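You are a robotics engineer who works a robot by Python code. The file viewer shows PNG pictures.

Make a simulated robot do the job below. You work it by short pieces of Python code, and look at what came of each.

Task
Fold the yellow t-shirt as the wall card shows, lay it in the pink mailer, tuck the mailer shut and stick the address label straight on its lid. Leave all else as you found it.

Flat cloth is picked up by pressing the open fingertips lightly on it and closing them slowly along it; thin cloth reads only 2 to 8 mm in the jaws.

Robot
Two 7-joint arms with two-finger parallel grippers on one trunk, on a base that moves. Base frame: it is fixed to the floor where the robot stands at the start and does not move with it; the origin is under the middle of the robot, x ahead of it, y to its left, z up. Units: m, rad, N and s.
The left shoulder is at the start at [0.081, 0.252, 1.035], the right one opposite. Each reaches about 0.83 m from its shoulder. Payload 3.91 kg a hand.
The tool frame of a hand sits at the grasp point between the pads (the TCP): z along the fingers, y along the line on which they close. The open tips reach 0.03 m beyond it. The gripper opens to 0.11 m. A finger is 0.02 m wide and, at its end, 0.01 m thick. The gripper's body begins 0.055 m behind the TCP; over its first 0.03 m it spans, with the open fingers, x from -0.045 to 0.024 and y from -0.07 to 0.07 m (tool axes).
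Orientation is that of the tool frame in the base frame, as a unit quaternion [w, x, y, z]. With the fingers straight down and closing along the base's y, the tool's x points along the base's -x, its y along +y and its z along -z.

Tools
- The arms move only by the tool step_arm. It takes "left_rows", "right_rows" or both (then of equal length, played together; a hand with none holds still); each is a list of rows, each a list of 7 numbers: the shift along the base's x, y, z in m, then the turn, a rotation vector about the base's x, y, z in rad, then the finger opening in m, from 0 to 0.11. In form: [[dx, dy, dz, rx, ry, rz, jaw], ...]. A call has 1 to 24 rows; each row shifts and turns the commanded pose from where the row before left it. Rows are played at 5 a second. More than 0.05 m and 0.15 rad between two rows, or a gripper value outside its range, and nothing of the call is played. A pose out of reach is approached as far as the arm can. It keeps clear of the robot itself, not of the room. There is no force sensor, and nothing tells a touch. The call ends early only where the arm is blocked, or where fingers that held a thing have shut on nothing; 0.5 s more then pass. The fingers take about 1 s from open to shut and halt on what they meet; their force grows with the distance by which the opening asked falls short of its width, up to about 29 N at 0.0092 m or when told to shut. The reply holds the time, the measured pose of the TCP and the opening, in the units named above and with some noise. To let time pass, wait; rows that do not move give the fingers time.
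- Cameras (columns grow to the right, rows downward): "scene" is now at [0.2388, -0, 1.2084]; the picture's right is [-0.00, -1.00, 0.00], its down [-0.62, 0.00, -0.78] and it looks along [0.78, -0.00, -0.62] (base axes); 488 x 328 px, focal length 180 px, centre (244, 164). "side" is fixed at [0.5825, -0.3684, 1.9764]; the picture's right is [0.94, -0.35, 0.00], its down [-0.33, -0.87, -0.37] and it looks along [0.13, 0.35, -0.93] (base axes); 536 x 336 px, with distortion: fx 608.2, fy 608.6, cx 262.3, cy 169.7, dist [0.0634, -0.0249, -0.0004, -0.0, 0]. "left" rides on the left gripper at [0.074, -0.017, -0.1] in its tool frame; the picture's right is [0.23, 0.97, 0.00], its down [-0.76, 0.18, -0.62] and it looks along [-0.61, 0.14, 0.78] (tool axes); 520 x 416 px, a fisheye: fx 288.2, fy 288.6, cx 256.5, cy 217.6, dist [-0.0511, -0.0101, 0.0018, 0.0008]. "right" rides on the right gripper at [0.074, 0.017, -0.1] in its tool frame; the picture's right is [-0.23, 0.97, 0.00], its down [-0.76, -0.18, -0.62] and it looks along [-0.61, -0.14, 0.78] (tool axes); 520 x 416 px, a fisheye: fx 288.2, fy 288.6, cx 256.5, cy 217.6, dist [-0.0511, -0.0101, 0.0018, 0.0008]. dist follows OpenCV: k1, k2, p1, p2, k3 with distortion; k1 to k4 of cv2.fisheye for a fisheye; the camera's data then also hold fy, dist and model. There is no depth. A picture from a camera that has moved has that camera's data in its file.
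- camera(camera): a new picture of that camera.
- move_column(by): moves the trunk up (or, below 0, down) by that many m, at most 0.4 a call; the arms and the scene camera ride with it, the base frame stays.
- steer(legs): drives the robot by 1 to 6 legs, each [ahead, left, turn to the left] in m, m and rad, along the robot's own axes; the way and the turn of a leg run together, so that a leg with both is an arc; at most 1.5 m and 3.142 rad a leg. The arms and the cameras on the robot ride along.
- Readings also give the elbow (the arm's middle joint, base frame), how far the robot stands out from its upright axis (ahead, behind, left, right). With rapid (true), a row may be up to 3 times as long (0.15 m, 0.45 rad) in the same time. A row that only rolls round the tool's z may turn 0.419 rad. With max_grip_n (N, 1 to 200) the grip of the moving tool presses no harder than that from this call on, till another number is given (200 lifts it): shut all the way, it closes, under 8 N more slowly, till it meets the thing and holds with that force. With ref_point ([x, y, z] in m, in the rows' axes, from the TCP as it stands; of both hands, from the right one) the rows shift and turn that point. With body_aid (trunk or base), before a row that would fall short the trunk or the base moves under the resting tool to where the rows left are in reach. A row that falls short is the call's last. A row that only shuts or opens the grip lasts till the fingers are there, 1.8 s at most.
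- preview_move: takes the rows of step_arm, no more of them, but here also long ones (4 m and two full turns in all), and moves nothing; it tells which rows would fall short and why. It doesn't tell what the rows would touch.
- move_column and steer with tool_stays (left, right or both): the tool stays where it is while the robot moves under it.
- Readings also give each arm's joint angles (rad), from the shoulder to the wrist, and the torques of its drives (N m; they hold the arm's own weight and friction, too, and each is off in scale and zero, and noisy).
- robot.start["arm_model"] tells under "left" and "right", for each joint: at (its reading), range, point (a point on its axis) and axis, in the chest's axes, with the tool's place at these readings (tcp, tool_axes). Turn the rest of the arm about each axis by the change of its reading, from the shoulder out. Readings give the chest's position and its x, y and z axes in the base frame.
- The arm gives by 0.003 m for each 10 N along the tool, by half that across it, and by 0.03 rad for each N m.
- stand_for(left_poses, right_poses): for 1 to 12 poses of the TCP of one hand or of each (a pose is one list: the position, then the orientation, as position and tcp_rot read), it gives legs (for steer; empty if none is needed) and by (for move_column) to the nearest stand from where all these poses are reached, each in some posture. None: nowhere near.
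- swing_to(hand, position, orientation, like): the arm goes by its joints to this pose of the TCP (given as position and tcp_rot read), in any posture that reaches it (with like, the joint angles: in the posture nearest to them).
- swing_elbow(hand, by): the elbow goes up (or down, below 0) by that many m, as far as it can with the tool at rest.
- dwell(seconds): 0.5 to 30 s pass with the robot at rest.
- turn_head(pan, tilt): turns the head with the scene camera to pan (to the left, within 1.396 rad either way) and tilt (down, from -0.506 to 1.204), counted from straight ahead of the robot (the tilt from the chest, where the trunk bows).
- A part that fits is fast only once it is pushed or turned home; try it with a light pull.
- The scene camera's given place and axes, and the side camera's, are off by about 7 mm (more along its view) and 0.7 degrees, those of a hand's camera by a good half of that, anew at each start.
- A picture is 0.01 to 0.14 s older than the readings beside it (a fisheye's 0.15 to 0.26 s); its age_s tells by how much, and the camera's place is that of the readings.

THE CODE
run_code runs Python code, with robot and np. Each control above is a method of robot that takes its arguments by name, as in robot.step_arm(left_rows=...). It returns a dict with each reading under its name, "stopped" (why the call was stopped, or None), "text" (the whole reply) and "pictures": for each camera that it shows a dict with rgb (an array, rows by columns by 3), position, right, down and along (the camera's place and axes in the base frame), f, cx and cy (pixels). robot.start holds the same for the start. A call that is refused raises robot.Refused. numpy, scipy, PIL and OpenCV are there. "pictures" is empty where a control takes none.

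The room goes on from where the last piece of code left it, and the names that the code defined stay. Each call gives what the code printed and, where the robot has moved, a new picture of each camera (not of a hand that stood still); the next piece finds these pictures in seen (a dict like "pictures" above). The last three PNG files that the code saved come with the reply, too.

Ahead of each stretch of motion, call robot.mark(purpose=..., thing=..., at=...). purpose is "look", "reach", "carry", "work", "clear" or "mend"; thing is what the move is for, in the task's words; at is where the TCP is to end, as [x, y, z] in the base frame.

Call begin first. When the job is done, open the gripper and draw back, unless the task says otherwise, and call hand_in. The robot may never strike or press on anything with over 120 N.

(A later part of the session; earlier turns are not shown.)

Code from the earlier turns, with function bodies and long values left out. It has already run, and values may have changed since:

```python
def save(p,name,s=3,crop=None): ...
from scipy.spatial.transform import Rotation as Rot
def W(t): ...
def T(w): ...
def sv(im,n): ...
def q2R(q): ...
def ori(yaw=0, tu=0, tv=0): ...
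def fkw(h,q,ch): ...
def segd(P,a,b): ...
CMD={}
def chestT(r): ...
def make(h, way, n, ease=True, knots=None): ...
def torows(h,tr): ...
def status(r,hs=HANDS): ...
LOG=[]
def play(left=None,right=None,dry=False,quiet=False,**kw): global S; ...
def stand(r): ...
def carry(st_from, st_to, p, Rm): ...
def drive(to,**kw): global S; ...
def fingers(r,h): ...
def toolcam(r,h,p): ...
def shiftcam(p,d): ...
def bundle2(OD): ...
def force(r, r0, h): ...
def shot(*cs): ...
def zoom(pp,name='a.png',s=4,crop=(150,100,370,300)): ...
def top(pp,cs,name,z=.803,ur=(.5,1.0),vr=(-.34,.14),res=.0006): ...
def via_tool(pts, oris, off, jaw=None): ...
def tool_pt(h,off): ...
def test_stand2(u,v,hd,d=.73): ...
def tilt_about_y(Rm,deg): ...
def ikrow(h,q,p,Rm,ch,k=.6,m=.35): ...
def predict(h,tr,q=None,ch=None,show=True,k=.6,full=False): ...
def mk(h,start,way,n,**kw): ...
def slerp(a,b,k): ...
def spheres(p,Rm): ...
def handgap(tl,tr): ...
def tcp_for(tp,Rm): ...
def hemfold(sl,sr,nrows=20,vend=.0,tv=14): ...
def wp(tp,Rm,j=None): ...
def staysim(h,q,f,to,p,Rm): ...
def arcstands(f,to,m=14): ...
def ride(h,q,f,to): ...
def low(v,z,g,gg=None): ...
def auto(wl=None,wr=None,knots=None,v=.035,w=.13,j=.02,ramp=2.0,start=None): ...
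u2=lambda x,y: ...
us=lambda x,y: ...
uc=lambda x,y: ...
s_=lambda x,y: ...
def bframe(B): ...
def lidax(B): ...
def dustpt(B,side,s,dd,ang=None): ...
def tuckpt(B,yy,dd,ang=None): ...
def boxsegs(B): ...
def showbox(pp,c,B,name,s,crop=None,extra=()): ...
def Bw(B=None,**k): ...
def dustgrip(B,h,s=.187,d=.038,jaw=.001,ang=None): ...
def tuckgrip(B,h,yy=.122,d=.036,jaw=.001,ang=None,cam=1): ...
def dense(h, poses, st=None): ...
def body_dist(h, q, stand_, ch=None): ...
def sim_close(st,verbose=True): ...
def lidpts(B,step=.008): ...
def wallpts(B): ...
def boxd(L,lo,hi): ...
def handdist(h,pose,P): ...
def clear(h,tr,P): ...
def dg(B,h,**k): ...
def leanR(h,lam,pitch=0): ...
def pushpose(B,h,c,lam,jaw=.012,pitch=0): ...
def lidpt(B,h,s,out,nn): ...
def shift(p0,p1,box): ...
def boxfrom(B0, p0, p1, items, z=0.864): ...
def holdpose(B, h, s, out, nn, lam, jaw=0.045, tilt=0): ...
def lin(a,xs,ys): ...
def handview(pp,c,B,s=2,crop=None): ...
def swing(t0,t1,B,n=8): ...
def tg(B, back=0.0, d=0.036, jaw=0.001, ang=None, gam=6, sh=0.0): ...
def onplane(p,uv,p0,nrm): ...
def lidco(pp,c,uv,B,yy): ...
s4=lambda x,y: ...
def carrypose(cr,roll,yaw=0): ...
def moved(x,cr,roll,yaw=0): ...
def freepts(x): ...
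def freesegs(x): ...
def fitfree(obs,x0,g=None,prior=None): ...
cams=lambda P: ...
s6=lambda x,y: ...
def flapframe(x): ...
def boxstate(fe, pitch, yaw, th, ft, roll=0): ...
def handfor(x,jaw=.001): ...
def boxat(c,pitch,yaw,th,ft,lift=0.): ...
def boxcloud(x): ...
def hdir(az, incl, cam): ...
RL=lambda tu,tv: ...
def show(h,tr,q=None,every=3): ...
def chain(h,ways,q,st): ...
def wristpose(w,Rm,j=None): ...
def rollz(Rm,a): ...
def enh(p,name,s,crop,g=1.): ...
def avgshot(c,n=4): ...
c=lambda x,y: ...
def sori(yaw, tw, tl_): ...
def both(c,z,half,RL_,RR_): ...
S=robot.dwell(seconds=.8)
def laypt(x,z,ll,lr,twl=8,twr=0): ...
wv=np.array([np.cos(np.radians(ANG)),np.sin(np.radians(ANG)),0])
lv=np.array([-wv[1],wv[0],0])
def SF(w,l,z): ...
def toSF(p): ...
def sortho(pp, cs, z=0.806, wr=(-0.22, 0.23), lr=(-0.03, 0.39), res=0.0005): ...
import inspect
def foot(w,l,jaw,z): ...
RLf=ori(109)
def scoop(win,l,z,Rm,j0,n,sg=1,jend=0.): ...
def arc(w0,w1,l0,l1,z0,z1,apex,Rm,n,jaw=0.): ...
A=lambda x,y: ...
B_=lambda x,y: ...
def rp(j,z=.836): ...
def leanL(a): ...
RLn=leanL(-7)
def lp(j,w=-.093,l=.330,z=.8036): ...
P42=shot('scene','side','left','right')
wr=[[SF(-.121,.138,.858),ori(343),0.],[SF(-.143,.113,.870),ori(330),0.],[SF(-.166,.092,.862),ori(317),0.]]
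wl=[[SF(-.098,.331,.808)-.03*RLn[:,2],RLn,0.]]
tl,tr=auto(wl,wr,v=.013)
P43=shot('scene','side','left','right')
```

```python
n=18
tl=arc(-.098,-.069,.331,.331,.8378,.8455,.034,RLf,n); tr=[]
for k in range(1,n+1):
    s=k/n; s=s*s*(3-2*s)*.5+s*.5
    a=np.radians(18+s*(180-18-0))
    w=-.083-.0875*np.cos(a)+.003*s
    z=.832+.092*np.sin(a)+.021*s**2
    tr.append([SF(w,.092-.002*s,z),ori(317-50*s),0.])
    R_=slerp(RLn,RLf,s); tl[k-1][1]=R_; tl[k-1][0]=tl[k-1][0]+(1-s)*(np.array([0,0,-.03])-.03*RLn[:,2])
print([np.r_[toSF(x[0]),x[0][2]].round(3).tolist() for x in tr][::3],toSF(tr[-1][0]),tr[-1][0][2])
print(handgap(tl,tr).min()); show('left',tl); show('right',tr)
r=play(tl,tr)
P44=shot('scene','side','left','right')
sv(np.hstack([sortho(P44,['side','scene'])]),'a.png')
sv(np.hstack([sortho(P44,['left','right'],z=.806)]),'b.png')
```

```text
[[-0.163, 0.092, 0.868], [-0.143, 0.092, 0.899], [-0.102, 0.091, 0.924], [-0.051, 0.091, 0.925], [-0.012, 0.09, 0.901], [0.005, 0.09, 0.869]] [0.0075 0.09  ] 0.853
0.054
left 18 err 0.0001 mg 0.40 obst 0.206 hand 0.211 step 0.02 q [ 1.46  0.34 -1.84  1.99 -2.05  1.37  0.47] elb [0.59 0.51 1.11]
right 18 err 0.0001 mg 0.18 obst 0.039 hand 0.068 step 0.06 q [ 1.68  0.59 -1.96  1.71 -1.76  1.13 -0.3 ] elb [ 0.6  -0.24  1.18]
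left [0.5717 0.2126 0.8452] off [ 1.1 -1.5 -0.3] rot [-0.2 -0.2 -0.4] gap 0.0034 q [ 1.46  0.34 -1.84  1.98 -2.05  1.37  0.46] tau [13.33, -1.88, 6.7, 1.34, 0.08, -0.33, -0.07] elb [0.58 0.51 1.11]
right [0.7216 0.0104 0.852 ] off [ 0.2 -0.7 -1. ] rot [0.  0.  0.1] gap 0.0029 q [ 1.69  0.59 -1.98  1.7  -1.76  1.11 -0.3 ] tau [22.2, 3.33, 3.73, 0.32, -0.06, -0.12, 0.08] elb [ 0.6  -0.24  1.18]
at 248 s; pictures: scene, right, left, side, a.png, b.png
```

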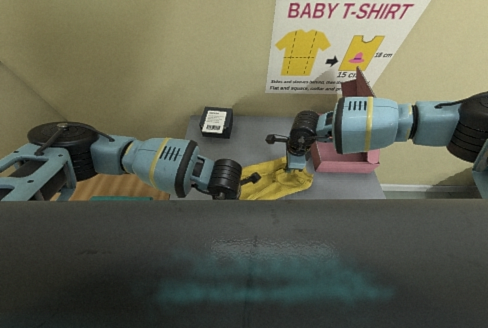

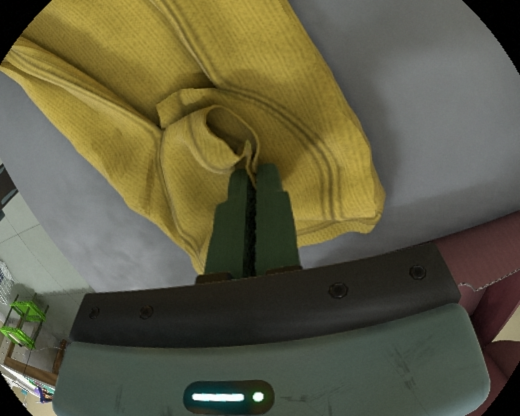

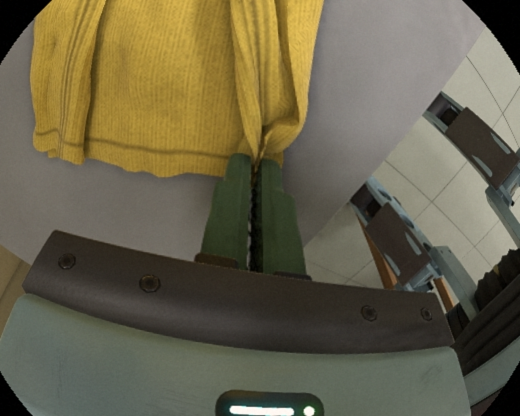

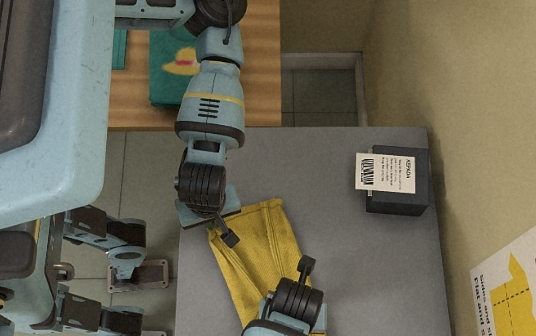

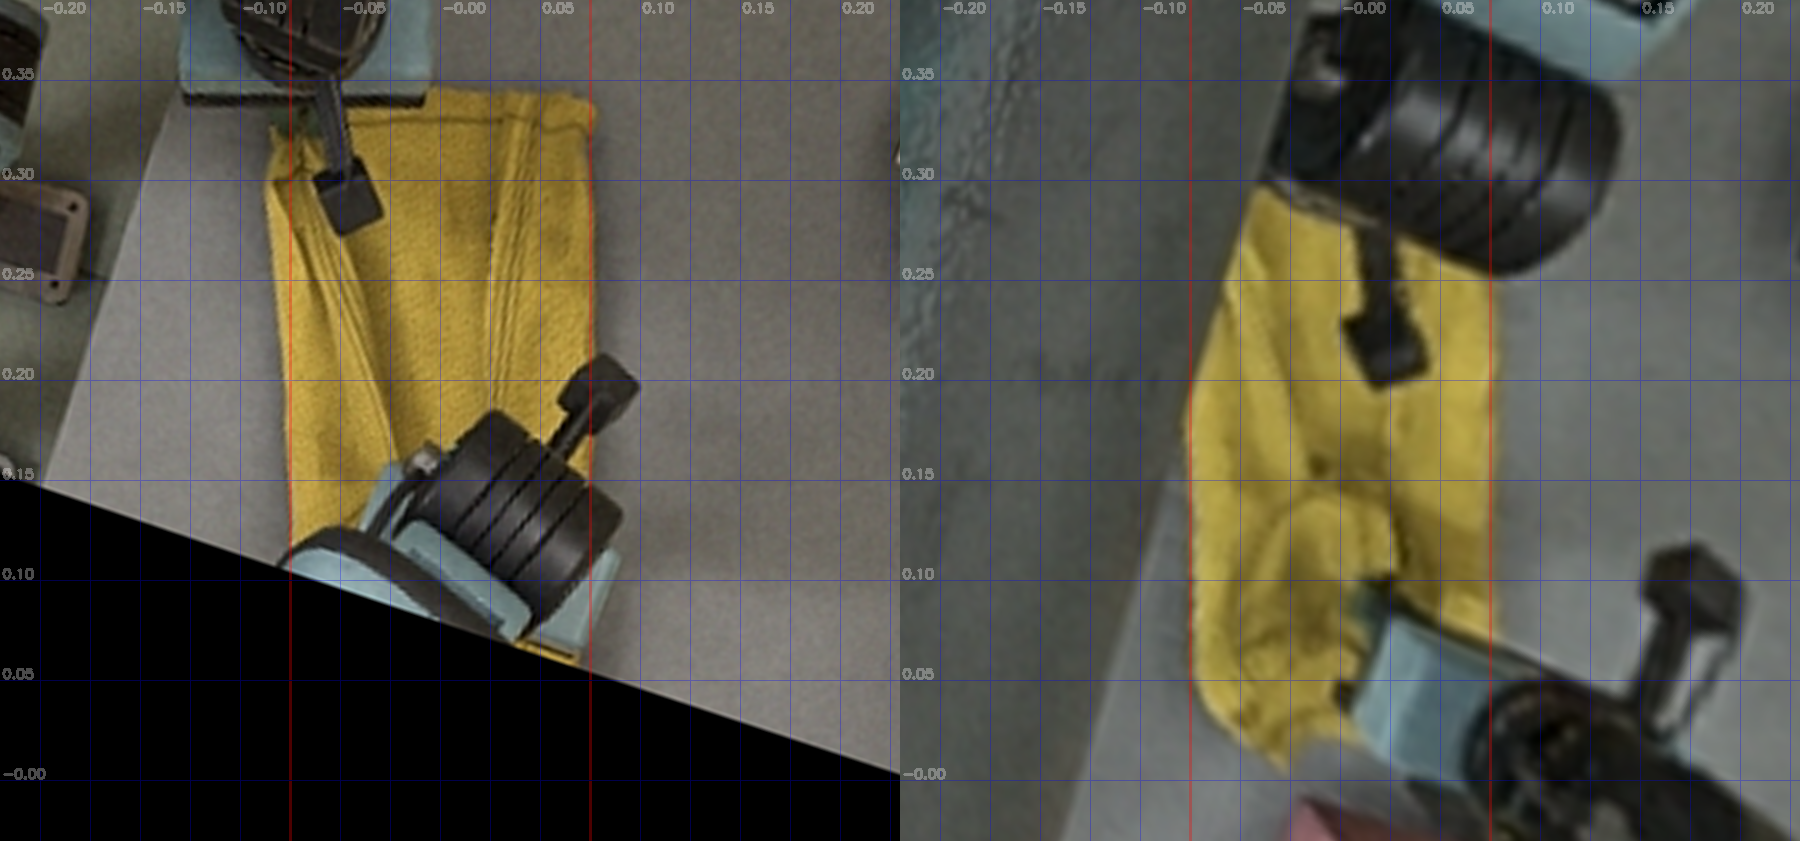

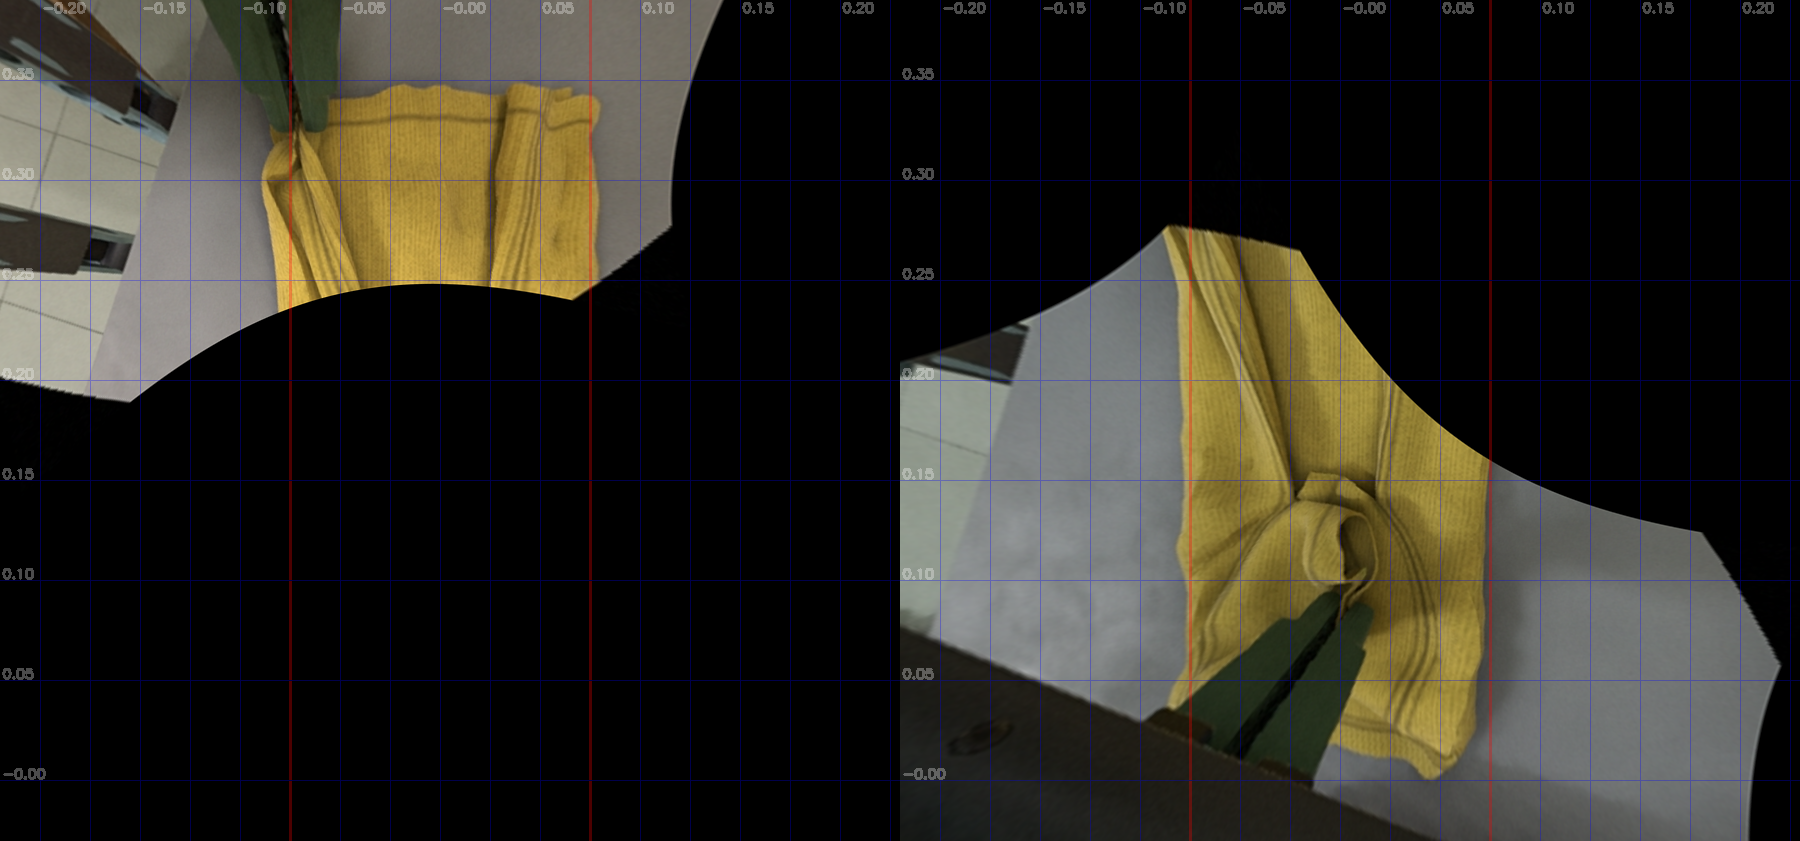

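```python
pa=avgshot('scene',6)
sv(sortho({'scene':pa},['scene'],z=.808,wr=(-.13,.13),lr=(-.04,.2),res=.00025),'a.png')
save(pa,'b.png',s=9,crop=(240,135,340,205))
save(P44['right'],'c.png',s=4,crop=(120,60,400,290))
```

```text
at 248 s; pictures: a.png, b.png, c.png
```

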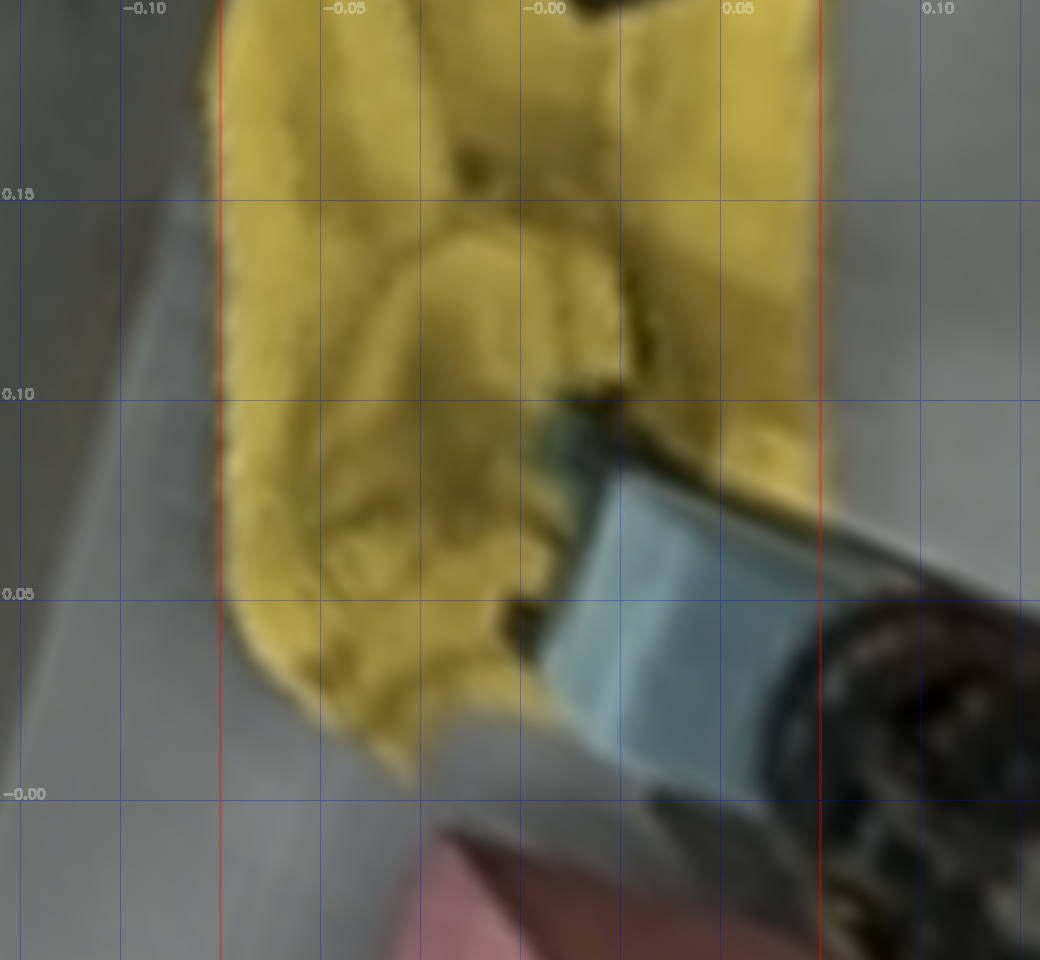

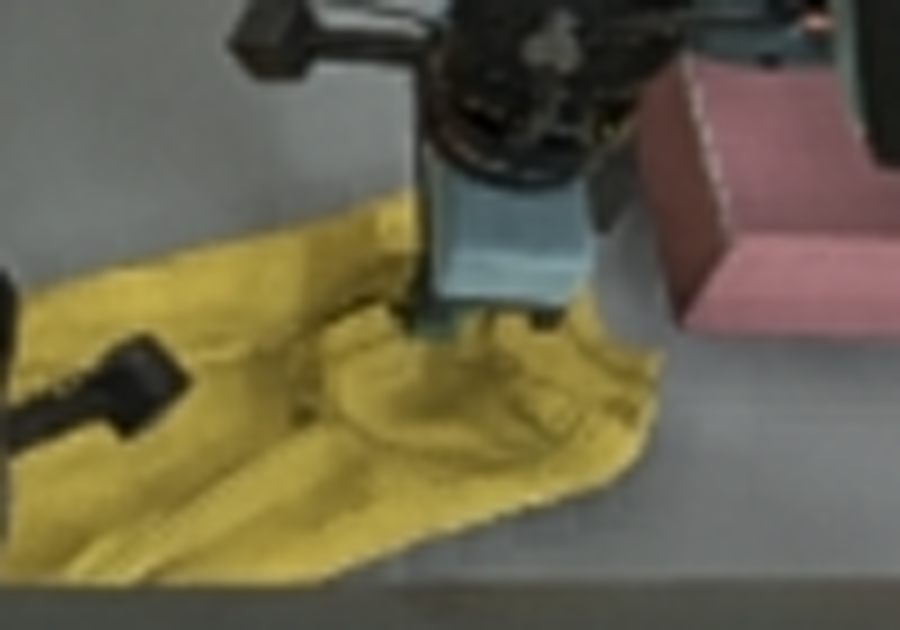

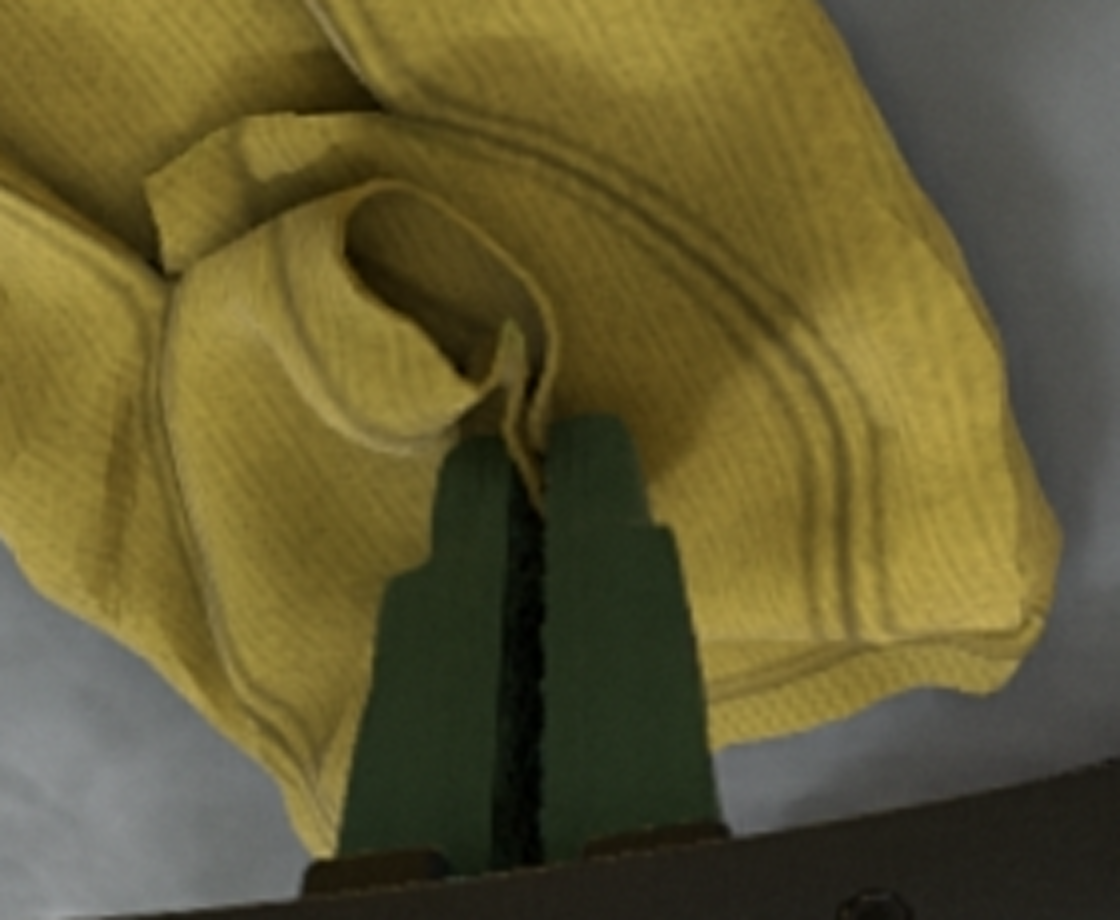

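```python
print(len(LOG), type(LOG[0]))
x=LOG[0]
print(x.keys() if isinstance(x,dict) else [type(y) for y in x])
for i,x in enumerate(LOG[:40]):
    rr=x if isinstance(x,dict) else x[-1]
    try:
        pl=np.array(rr['left_position']);pr=np.array(rr['right_position'])
        Rl=q2R(rr['left_tcp_rot']);Rr=q2R(rr['right_tcp_rot'])
        print(i,round(rr.get('time',0),1),pl.round(3),Rl[:,0].round(2),Rl[:,2].round(2),round(rr['left_finger_gap'],4),'|',pr.round(3),Rr[:,0].round(2),Rr[:,2].round(2),round(rr['right_finger_gap'],4))
    except Exception as ex: print(i,ex); break
am=robot.start['arm_model']; print(np.round(am['right']['range'],2)); print(np.round(am['left']['range'],2))
```

```text
64 <class 'dict'>
dict_keys(['stopped', 'text', 'time_s', 'left_position', 'left_tcp_rot', 'left_finger_gap', 'left_joint angles', 'left_joint torques', 'left_elbow', 'right_position', 'right_tcp_rot', 'right_finger_gap', 'right_joint angles', 'right_joint torques', 'right_elbow', "left joints allow a turn about the tool's z of", "right joints allow a turn about the tool's z of", 'trunk travel left (down, up)', 'robot x, y, heading', 'stands out', 'chest position', 'chest axes', 'head pan, tilt', 'pictures'])
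0 0 [ 0.264 -0.018  0.951] [-0.99 -0.17 -0.  ] [-0.  0. -1.] 0.042 | [ 0.35  -0.213  0.95 ] [-0.93 -0.15 -0.34] [ 0.34  0.06 -0.94] 0.0384
1 0 [ 0.504 -0.247  0.837] [-0.94  0.35 -0.  ] [ 0.  0. -1.] 0.042 | [ 0.478 -0.467  0.837] [-0.94  0.35 -0.  ] [-0. -0. -1.] 0.0354
2 0 [ 0.504 -0.246  0.832] [-0.94  0.35 -0.  ] [ 0.  0. -1.] 0.0421 | [ 0.478 -0.467  0.831] [-0.94  0.35 -0.  ] [ 0.   -0.01 -1.  ] 0.0356
3 0 [ 0.504 -0.247  0.832] [-0.94  0.35  0.  ] [-0. -0. -1.] 0.0035 | [ 0.482 -0.457  0.831] [-0.94  0.35 -0.  ] [ 0. -0. -1.] 0.0029
4 0 [ 0.657 -0.306  0.852] [-0.91  0.35 -0.21] [ 0.2  -0.07 -0.98] 0.0035 | [ 0.571 -0.491  0.846] [-0.72  0.27  0.64] [-0.6   0.23 -0.77] 0.0029
5 0 [ 0.502 -0.246  0.834] [-0.94  0.35 -0.  ] [ 0. -0. -1.] 0.0035 | [ 0.48  -0.456  0.833] [-0.93  0.36  0.  ] [-0. -0. -1.] 0.0029
6 0 [ 0.502 -0.246  0.833] [-0.94  0.35 -0.  ] [ 0. -0. -1.] 0.0456 | [ 0.476 -0.467  0.832] [-0.94  0.35  0.  ] [-0. -0. -1.] 0.0398
7 0 [ 0.505 -0.243  0.846] [ 0.22 -0.98  0.  ] [ 0. -0. -1.] 0.0336 | [ 0.485 -0.48   0.846] [ 0.36  0.93 -0.  ] [ 0. -0. -1.] 0.0279
8 0 [ 0.501 -0.245  0.833] [ 0.21 -0.98 -0.  ] [ 0.  0. -1.] 0.0336 | [ 0.487 -0.478  0.831] [ 0.36  0.93 -0.  ] [ 0. -0. -1.] 0.0279
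9 0 [ 0.515 -0.242  0.833] [ 0.21 -0.98  0.01] [-0.01 -0.01 -1.  ] 0.0071 | [ 0.498 -0.483  0.831] [ 0.36  0.93 -0.  ] [ 0. -0. -1.] 0.0052
10 0 [ 0.654 -0.296  0.852] [-0.8  -0.59 -0.11] [ 0.19 -0.07 -0.98] 0.0034 | [ 0.561 -0.507  0.843] [0.36 0.93 0.  ] [-0.6   0.23 -0.77] 0.0049
11 0 [ 0.681 -0.335  0.85 ] [-0.79 -0.6  -0.12] [ 0.22 -0.09 -0.97] 0.0454 | [ 0.583 -0.515  0.846] [ 0.35  0.93 -0.  ] [-0. -0. -1.] 0.0448
12 0 [ 0.701 -0.362  0.85 ] [-0.78 -0.6  -0.16] [ 0.28 -0.11 -0.95] 0.0454 | [ 0.579 -0.513  0.864] [0.35 0.93 0.  ] [-0.  0. -1.] 0.0448
13 0 [ 0.701 -0.324  0.945] [-0.73 -0.68 -0.07] [ 0.16 -0.07 -0.99] 0.0333 | [ 0.622 -0.507  0.945] [0.18 0.98 0.  ] [ 0. -0. -1.] 0.0277
14 0 [ 0.83  -0.368  0.846] [-0.78 -0.63 -0.  ] [ 0. -0. -1.] 0.0302 | [ 0.695 -0.557  0.847] [ 0.36  0.93 -0.  ] [-0. -0. -1.] 0.0277
15 0 [ 0.829 -0.367  0.833] [-0.78 -0.63 -0.  ] [ 0. -0. -1.] 0.0304 | [ 0.696 -0.558  0.831] [ 0.36  0.93 -0.  ] [-0. -0. -1.] 0.0277
16 0 [ 0.821 -0.357  0.832] [-0.77 -0.64  0.  ] [-0. -0. -1.] 0.0036 | [ 0.684 -0.554  0.83 ] [ 0.36  0.93 -0.  ] [-0. -0. -1.] 0.0046
17 0 [ 0.63  -0.298  0.853] [ 0.03 -1.   -0.08] [ 0.72  0.08 -0.69] 0.0035 | [ 0.627 -0.533  0.846] [0.35 0.94 0.  ] [ 0.5  -0.18 -0.85] 0.0043
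18 0 [ 0.598 -0.332  0.901] [ 0.17 -0.98 -0.06] [ 0.5   0.14 -0.85] 0.0295 | [ 0.6   -0.526  0.88 ] [0.32 0.95 0.  ] [ 0.  0. -1.] 0.036
19 0 [ 0.646 -0.541  0.858] [ 0.93 -0.35 -0.12] [-0.11  0.04 -0.99] 0.0326 | [ 0.536 -0.502  0.858] [-0.92  0.35 -0.16] [ 0.15 -0.05 -0.99] 0.033
20 0 [ 0.646 -0.538  0.835] [ 0.93 -0.35 -0.12] [-0.11  0.04 -0.99] 0.0365 | [ 0.538 -0.498  0.834] [-0.92  0.35 -0.16] [ 0.15 -0.05 -0.99] 0.037
21 0 [ 0.65  -0.526  0.834] [ 0.93 -0.35 -0.12] [-0.09  0.09 -0.99] 0.0081 | [ 0.542 -0.485  0.834] [-0.92  0.35 -0.16] [ 0.15 -0.06 -0.99] 0.0062
22 0 [ 0.73  -0.282  0.876] [ 0.95 -0.3  -0.11] [-0.02  0.27 -0.96] 0.008 | [ 0.62  -0.244  0.875] [-0.92  0.35 -0.16] [ 0.23  0.17 -0.96] 0.0039
23 0 [ 0.736 -0.268  0.903] [ 0.95 -0.29 -0.1 ] [ 0.01  0.36 -0.93] 0.0267 | [ 0.627 -0.227  0.9  ] [-0.92  0.36 -0.16] [ 0.25  0.23 -0.94] 0.0262
24 0 [ 0.668 -0.28   1.09 ] [-0.95 -0.32  0.  ] [ 0. -0. -1.] 0.0298 | [ 0.626 -0.405  0.881] [ 0.93 -0.35 -0.  ] [ 0.27  0.72 -0.64] 0.0542
25 0 [0.746 0.274 1.1  ] [-0.44 -0.9  -0.  ] [-0.  0. -1.] 0.0298 | [ 0.64  -0.37   0.848] [ 0.93 -0.36  0.  ] [ 0.27  0.72 -0.64] 0.0542
26 0 [0.745 0.273 1.1  ] [-0.44 -0.9  -0.  ] [-0.  0. -1.] 0.0298 | [ 0.64  -0.367  0.831] [ 0.93 -0.35  0.  ] [ 0.27  0.72 -0.64] 0.0083
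27 0 [0.745 0.273 1.1  ] [-0.44 -0.9  -0.  ] [-0.  0. -1.] 0.0298 | [ 0.61  -0.253  1.094] [0.72 0.7  0.01] [ 0.    0.01 -1.  ] 0.0055
28 0 [0.746 0.273 1.1  ] [-0.44 -0.9  -0.  ] [-0.  0. -1.] 0.0298 | [0.704 0.018 1.063] [-0.94  0.35 -0.  ] [ 0.11  0.29 -0.95] 0.005
29 0 [0.745 0.273 1.1  ] [-0.44 -0.9  -0.  ] [-0.  0. -1.] 0.0298 | [0.721 0.061 0.997] [-0.94  0.35  0.  ] [ 0.19  0.51 -0.84] 0.005
30 0 [0.745 0.273 1.1  ] [-0.44 -0.9  -0.  ] [-0.  0. -1.] 0.0298 | [ 0.674 -0.063  0.87 ] [-0.94  0.35  0.  ] [ 0.2   0.55 -0.81] 0.005
31 0 [0.745 0.273 1.1  ] [-0.44 -0.9  -0.  ] [-0.    0.01 -1.  ] 0.0298 | [ 0.674 -0.069  0.928] [-0.94  0.35 -0.  ] [ 0.12  0.32 -0.94] 0.027
32 0 [0.745 0.273 1.1  ] [-0.44 -0.9  -0.  ] [-0.  0. -1.] 0.0298 | [ 0.676 -0.055  0.843] [0.35 0.94 0.  ] [ 0.  0. -1.] 0.0878
33 0 [0.846 0.107 1.097] [-0.35 -0.94 -0.  ] [-0.01  0.   -1.  ] 0.0298 | [ 0.744 -0.173  1.097] [0.35 0.94 0.  ] [-0.01  0.   -1.  ] 0.0298
34 0 [0.844 0.108 1.051] [-0.34 -0.94 -0.  ] [-0.01  0.01 -1.  ] 0.0022 | [ 0.744 -0.178  1.051] [0.35 0.94 0.  ] [-0.01  0.   -1.  ] 0.002
35 0 [0.794 0.083 1.051] [ 0.96 -0.29 -0.01] [-0.01  0.01 -1.  ] 0.0021 | [ 0.722 -0.128  1.051] [ 0.92 -0.4  -0.  ] [-0.  0. -1.] 0.002
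36 0 [0.795 0.084 1.051] [ 0.94 -0.34 -0.01] [-0.01  0.   -1.  ] 0.0452 | [ 0.722 -0.129  1.051] [ 0.94 -0.34 -0.01] [-0.01  0.01 -1.  ] 0.0449
37 0 [0.799 0.112 1.044] [ 0.95 -0.33 -0.  ] [-0.33 -0.94 -0.1 ] 0.0447 | [ 0.709 -0.157  1.045] [ 0.94 -0.34  0.  ] [ 0.34  0.94 -0.1 ] 0.0448
38 0 [0.698 0.145 0.982] [ 0.68 -0.36  0.64] [-0.34 -0.93 -0.16] 0.0449 | [ 0.609 -0.121  0.978] [ 0.73 -0.21  0.65] [ 0.35  0.93 -0.1 ] 0.0445
39 0 [0.662 0.157 0.905] [ 0.29 -0.33  0.9 ] [-0.29 -0.92 -0.25] 0.0449 | [ 0.574 -0.11   0.898] [ 0.37 -0.06  0.93] [ 0.38  0.92 -0.1 ] 0.0447
[[-1.15  2.97]
 [-0.4   2.57]
 [-2.57  2.57]
 [ 0.03  2.51]
 [-2.86  2.86]
 [-2.01  2.01]
 [-3.    3.  ]]
[[-1.15  2.97]
 [-0.4   2.57]
 [-2.57  2.57]
 [ 0.03  2.51]
 [-2.86  2.86]
 [-2.01  2.01]
 [-3.    3.  ]]
at 248 s; pictures: none, as the robot has not moved
```

```python
tl,tr=auto([[SF(-.051,.333,.8455),RLf,0.]],[[SF(.013,.079,.851),ori(264),0.]],v=.006)
print(len(tl))
r=play(tl,tr)
P45=shot('scene','side','left','right')
sv(np.hstack([sortho(P45,['side','scene'])]),'a.png')
sv(np.hstack([sortho(P45,['left','right'],z=.806)]),'b.png')
```

```text
5
left [0.5879 0.22   0.8457] off [ 0.9 -1.9  0.2] rot [-0.2 -0.1 -0.4] gap 0.0034 q [ 1.47  0.36 -1.83  1.95 -2.03  1.35  0.4 ] tau [14.57, -1.69, 6.95, 1.32, 0.19, -0.16, -0.07] elb [0.58 0.52 1.11]
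right [0.73   0.001  0.8502] off [-0.2 -1.5 -0.8] rot [0.  0.3 0.2] gap 0.0029 q [ 1.68  0.6  -1.97  1.67 -1.74  1.11 -0.3 ] tau [22.73, 3.59, 3.82, 0.18, -0.12, -0.07, 0.17] elb [ 0.6  -0.24  1.18]
at 250 s; pictures: scene, right, left, side, a.png, b.png
```

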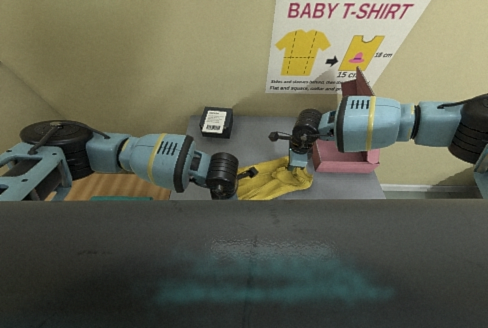

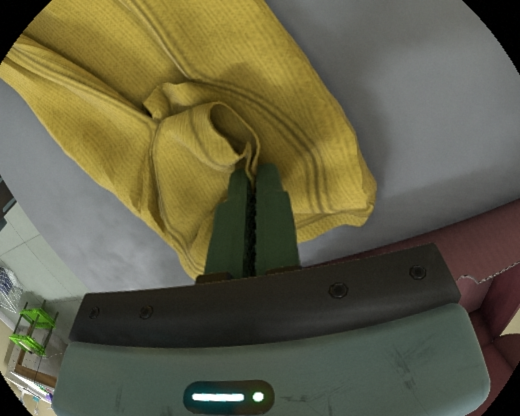

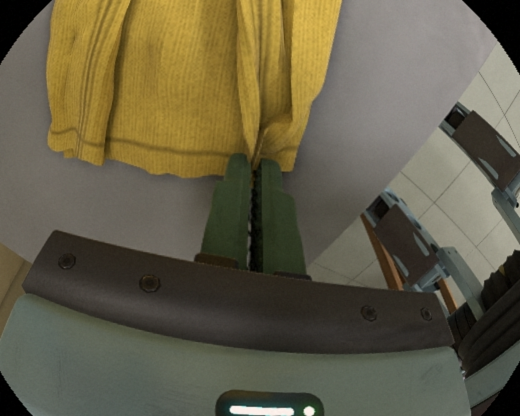

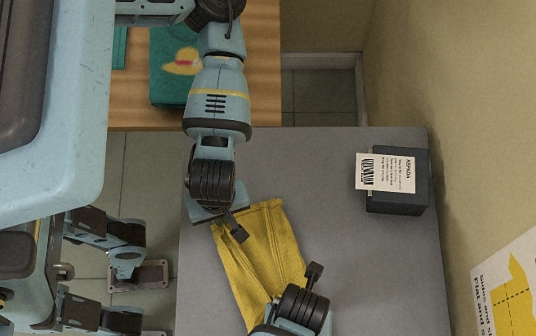

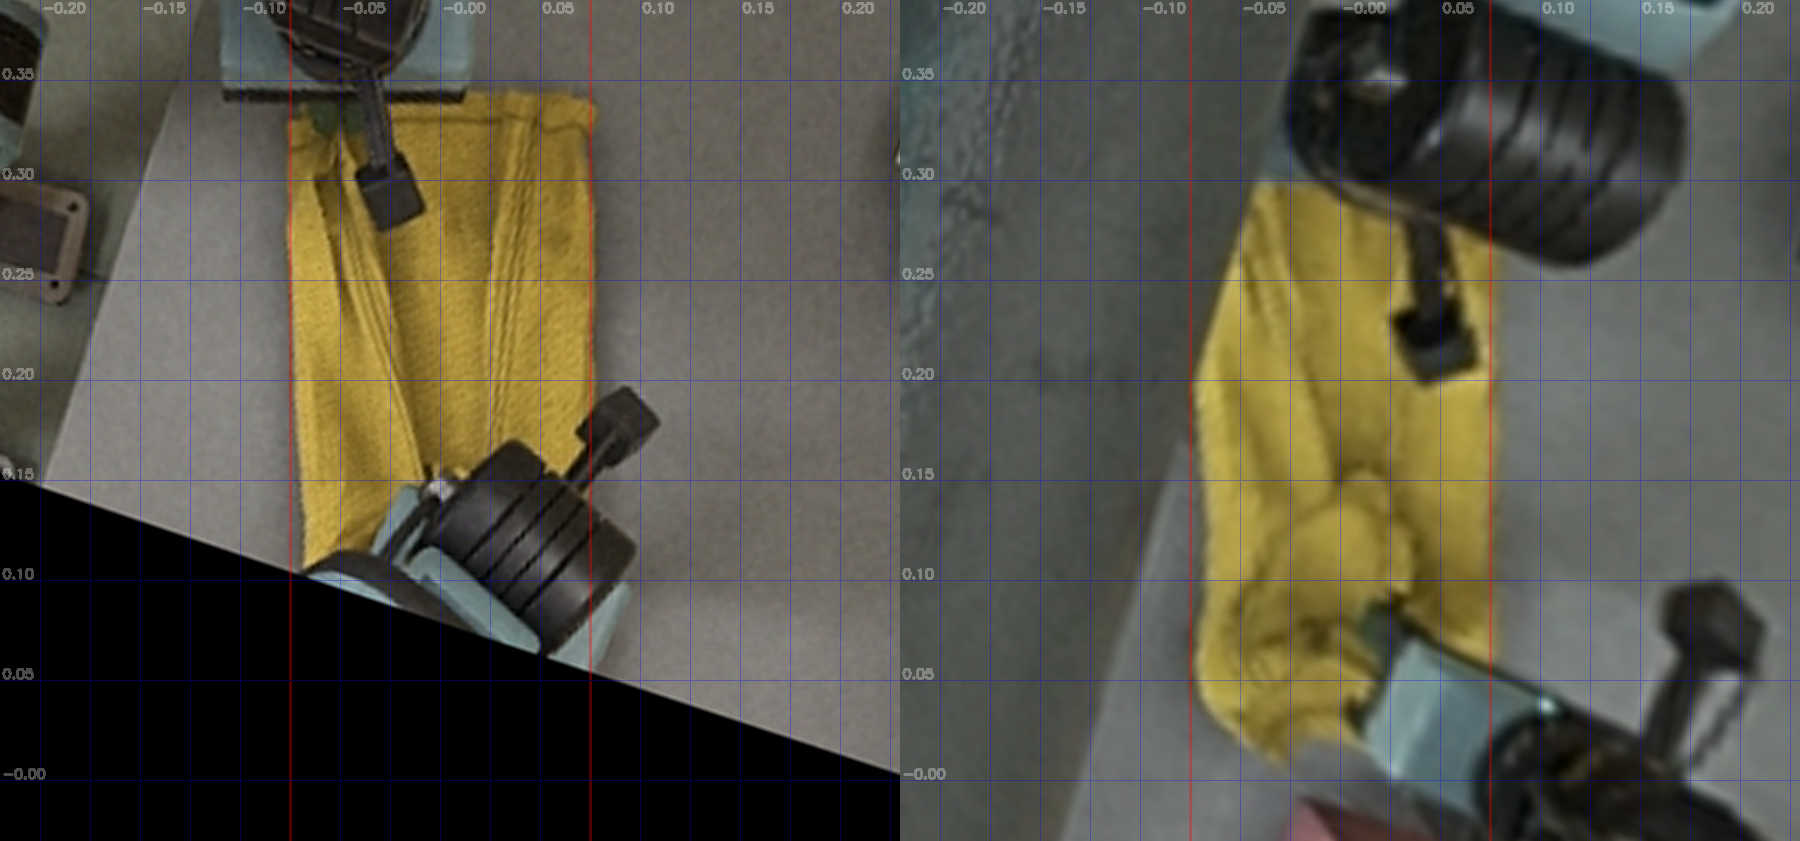

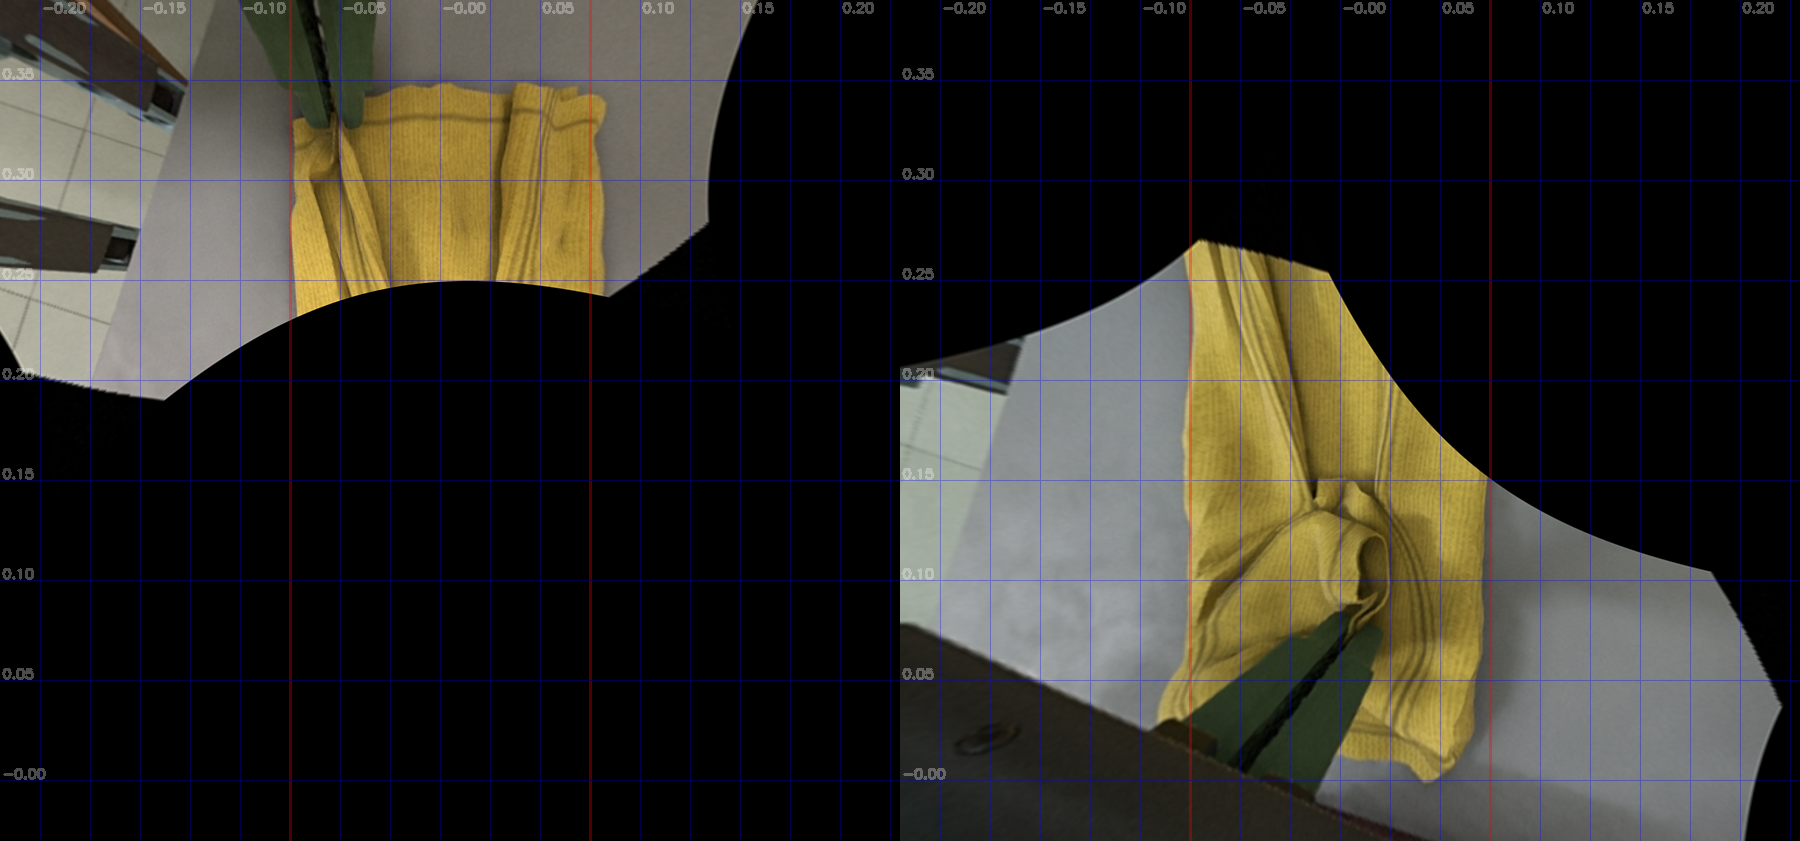

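```python
def lean(Rm,aw=0,al=0):
    # aw: fingers point toward +w by aw deg; al: toward +l
    return Rot.from_rotvec(np.radians(al)*wv).as_matrix()@Rot.from_rotvec(-np.radians(aw)*lv).as_matrix()@Rm
RLh=lean(ori(19),8); RRh=lean(ori(199),-8)
print(RLh[:,2]@wv,RRh[:,2]@wv,RLh[:,0]@wv,RRh[:,0]@wv)
def tip(w,l,z,Rm,j): return [SF(w,l,z)-.03*Rm[:,2],Rm,float(j)]
wl=[[SF(-.038,.333,.8465),RLf,.022],[SF(-.016,.334,.8485),RLf,.030],[SF(-.018,.340,.875),ori(98),.034],tip(-.045,.345,.862,lean(ori(58),5),.038),tip(-.054,.338,.845,RLh,.04)]
wr=[[SF(.025,.075,.851),ori(264),.024],[SF(.047,.070,.853),ori(264),.032],[SF(.058,.10,.89),ori(252),.036],tip(.066,.22,.872,lean(ori(222),-5),.038),tip(.056,.338,.845,RRh,.04)]
tl,tr=auto(wl,wr,v=.022)
print(len(tl)); show('left',tl); show('right',tr); print(handgap(tl,tr))
pl_=predict('left',tl,show=False,full=True); pr_=predict('right',tr,show=False,full=True)
print(type(pl_), [type(x) for x in pl_] if isinstance(pl_,tuple) else np.shape(pl_))
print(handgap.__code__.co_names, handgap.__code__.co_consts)
```

```text
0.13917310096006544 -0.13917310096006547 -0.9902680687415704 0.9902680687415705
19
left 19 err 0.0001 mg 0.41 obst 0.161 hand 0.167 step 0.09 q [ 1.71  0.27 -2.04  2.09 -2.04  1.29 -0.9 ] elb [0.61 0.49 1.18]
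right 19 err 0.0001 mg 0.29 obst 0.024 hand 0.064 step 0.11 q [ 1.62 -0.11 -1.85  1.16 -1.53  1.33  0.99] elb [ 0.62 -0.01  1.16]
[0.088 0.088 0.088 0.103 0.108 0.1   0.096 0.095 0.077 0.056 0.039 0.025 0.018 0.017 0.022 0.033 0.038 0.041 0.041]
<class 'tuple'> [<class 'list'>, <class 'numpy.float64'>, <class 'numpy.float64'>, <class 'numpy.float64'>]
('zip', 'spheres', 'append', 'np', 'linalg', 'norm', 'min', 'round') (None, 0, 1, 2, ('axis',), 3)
at 250 s; pictures: none, as the robot has not moved
```

```python
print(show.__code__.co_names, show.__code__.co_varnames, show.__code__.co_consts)
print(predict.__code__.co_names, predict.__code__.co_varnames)
print(pl_[0][0])
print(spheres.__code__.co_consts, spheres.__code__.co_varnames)
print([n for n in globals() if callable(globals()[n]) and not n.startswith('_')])
```

```text
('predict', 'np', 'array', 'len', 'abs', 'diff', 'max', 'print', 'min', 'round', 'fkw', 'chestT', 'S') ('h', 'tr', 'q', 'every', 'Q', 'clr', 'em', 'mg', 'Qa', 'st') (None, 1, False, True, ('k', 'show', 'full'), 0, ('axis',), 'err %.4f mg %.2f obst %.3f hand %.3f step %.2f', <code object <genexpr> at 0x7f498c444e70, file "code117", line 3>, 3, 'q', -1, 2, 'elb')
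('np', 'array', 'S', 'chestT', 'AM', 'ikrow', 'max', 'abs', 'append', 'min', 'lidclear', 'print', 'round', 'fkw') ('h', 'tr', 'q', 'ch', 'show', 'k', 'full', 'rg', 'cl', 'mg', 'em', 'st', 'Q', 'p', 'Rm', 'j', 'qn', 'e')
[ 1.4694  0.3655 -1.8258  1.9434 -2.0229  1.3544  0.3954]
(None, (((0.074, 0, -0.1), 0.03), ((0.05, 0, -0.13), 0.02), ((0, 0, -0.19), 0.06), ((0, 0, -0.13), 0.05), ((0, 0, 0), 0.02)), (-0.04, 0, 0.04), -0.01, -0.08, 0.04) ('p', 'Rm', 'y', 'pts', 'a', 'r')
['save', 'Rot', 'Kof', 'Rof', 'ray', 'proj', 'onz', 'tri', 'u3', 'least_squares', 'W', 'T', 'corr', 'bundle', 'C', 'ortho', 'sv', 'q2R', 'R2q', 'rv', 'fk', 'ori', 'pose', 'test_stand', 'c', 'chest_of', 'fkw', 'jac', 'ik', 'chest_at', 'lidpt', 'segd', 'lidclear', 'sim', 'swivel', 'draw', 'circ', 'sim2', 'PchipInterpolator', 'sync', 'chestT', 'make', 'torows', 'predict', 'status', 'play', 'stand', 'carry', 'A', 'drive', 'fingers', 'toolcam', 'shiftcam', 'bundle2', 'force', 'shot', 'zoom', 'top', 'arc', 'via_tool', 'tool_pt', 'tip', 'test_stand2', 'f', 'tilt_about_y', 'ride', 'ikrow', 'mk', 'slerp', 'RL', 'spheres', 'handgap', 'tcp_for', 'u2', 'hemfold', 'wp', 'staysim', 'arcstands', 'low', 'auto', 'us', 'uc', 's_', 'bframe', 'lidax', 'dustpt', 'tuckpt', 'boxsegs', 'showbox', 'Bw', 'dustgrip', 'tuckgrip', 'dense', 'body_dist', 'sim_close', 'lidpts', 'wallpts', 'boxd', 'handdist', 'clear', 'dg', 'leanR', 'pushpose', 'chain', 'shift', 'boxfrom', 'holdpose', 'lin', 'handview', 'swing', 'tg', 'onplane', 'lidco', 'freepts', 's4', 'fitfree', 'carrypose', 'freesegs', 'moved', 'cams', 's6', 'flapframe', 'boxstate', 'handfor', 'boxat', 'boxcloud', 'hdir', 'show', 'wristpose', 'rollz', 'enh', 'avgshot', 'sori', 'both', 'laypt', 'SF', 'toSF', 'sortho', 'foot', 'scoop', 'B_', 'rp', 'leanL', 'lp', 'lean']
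at 250 s; pictures: none, as the robot has not moved
```

```python
import types
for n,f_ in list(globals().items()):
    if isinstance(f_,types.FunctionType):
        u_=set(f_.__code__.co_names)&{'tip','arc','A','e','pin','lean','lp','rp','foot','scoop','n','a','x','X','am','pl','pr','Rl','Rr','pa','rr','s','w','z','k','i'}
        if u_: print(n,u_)
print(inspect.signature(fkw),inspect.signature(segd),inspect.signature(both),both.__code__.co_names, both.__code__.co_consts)
o=fkw('left',pl_[0][0],chestT(S['r'])) if 'r' in S else None
print(S.keys()); print(o)
```

```text
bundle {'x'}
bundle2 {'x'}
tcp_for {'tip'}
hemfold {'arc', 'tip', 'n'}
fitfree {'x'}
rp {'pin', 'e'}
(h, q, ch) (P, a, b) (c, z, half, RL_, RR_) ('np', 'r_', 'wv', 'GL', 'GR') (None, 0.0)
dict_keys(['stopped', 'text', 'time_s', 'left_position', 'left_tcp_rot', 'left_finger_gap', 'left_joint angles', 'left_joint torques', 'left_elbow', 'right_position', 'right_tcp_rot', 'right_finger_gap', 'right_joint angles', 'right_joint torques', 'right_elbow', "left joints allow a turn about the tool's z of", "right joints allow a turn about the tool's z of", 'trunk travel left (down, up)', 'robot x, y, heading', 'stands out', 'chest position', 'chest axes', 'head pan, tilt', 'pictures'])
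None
at 250 s; pictures: none, as the robot has not moved
```

```python
o=fkw('left',pl_[0][0],chestT(S)); print([np.shape(x) for x in o]); print(np.round(o[2],3))
```

```text
[(3,), (3, 3), (7, 3)]
[[0.29  0.349 1.232]
 [0.288 0.419 1.232]
 [0.374 0.458 1.2  ]
 [0.584 0.522 1.115]
 [0.605 0.427 1.081]
 [0.592 0.224 1.036]
 [0.592 0.223 0.981]]
at 250 s; pictures: none, as the robot has not moved
```

```python
def armsph(h,q):
    p,Rm,J=fkw(h,q,chestT(S))
    P=[];R=[]
    for s_ in np.linspace(0,1,6): P.append(J[1]+(J[3]-J[1])*s_); R.append(.065)
    for s_,r_ in zip(np.linspace(0,1,9),[.07,.055,.05,.065,.068,.068,.06,.04,.052]): P.append(J[3]+(J[5]-J[3])*s_); R.append(r_)
    for off,r_ in [((0,0,-.13),.045),((.074,0,-.1),.028),((-.01,-.04,-.075),.035),((-.01,.04,-.075),.035),((-.01,0,-.075),.035)]:
        P.append(p+Rm@np.array(off)); R.append(r_)
    return np.array(P),np.array(R)
def armgap(tl,tr,ql=None,qr=None):
    QL=predict('left',tl,q=ql,show=False,full=True)[0]; QR=predict('right',tr,q=qr,show=False,full=True)[0]
    out=[]
    for a_,b_ in zip(QL,QR):
        P1,R1=armsph('left',a_);P2,R2=armsph('right',b_)
        D=np.linalg.norm(P1[:,None]-P2[None],axis=2)-R1[:,None]-R2[None]
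        out.append(D.min())
    return np.round(out,3),QL[-1],QR[-1]
wl=[[SF(-.038,.333,.8465),RLf,.022],[SF(-.016,.334,.8485),RLf,.030],[SF(-.022,.342,.878),ori(85),.034],tip(-.05,.348,.862,lean(ori(35),6),.038),tip(-.054,.338,.845,RLh,.04)]
wr=[[SF(.025,.075,.851),ori(264),.024],[SF(.047,.070,.853),ori(264),.032],[SF(.058,.09,.885),ori(254),.036],tip(.07,.20,.872,lean(ori(222),-5),.038),tip(.056,.338,.845,RRh,.04)]
tl,tr=auto(wl,wr,v=.022)
print(len(tl)); show('left',tl); show('right',tr); print(handgap(tl,tr))
g,ql,qr=armgap(tl,tr); print(g)
def hempath(wL,wR,l0,l1,z0,z1,apex,n,alL=-18,alR=-18):
    a_=[];b_=[]
    for k in range(1,n+1):
        s=k/n; s=s*s*(3-2*s)*.5+s*.5
        an=np.pi*s
        l=(l0+l1)/2+(l0-l1)/2*np.cos(an); z=z0+(z1-z0)*s+(apex-(z1-z0)/2)*np.sin(an)
        a_.append(tip(wL,l,z,lean(ori(19),8,alL*s),0.)); b_.append(tip(wR,l,z,lean(ori(199),-8,alR*s),0.))
    return a_,b_
print(lean(ori(19),8,-18)[:,2]@lv)
ha,hb=hempath(-.054,.056,.318,.055,.803,.845,.115,22)
show('left',ha,ql); show('right',hb,qr); print(handgap(ha,hb).min()); print(armgap(ha,hb,ql,qr)[0])
```

```text
19
left 19 err 0.0001 mg 0.39 obst 0.160 hand 0.165 step 0.11 q [ 1.7   0.28 -2.03  2.09 -2.04  1.3  -0.91] elb [0.61 0.5  1.18]
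right 19 err 0.0001 mg 0.29 obst 0.024 hand 0.067 step 0.11 q [ 1.62 -0.11 -1.85  1.16 -1.53  1.33  0.99] elb [ 0.62 -0.01  1.16]
[0.088 0.088 0.089 0.105 0.107 0.101 0.097 0.096 0.078 0.058 0.042 0.031 0.025 0.023 0.025 0.033 0.038 0.041 0.041]
[0.092 0.092 0.093 0.109 0.114 0.108 0.104 0.103 0.088 0.068 0.051 0.041 0.034 0.032 0.034 0.042 0.038 0.027 0.021]
-0.3060096622280039
left 22 err 0.0001 mg 0.12 obst 0.080 hand 0.058 step 0.08 q [ 1.48 -0.28 -1.77  1.23 -2.1   1.12 -1.17] elb [0.58 0.31 1.12]
right 22 err 0.0001 mg 0.31 obst 0.058 hand 0.071 step 0.05 q [ 1.74  0.34 -2.02  1.37 -1.68  1.41  0.81] elb [ 0.63 -0.16  1.19]
0.041
[ 0.019  0.019  0.02   0.02   0.021  0.02   0.02   0.019  0.017  0.015  0.012  0.009  0.006  0.003  0.001 -0.    -0.001 -0.002 -0.002 -0.001 -0.001 -0.   ]
at 250 s; pictures: none, as the robot has not moved
```

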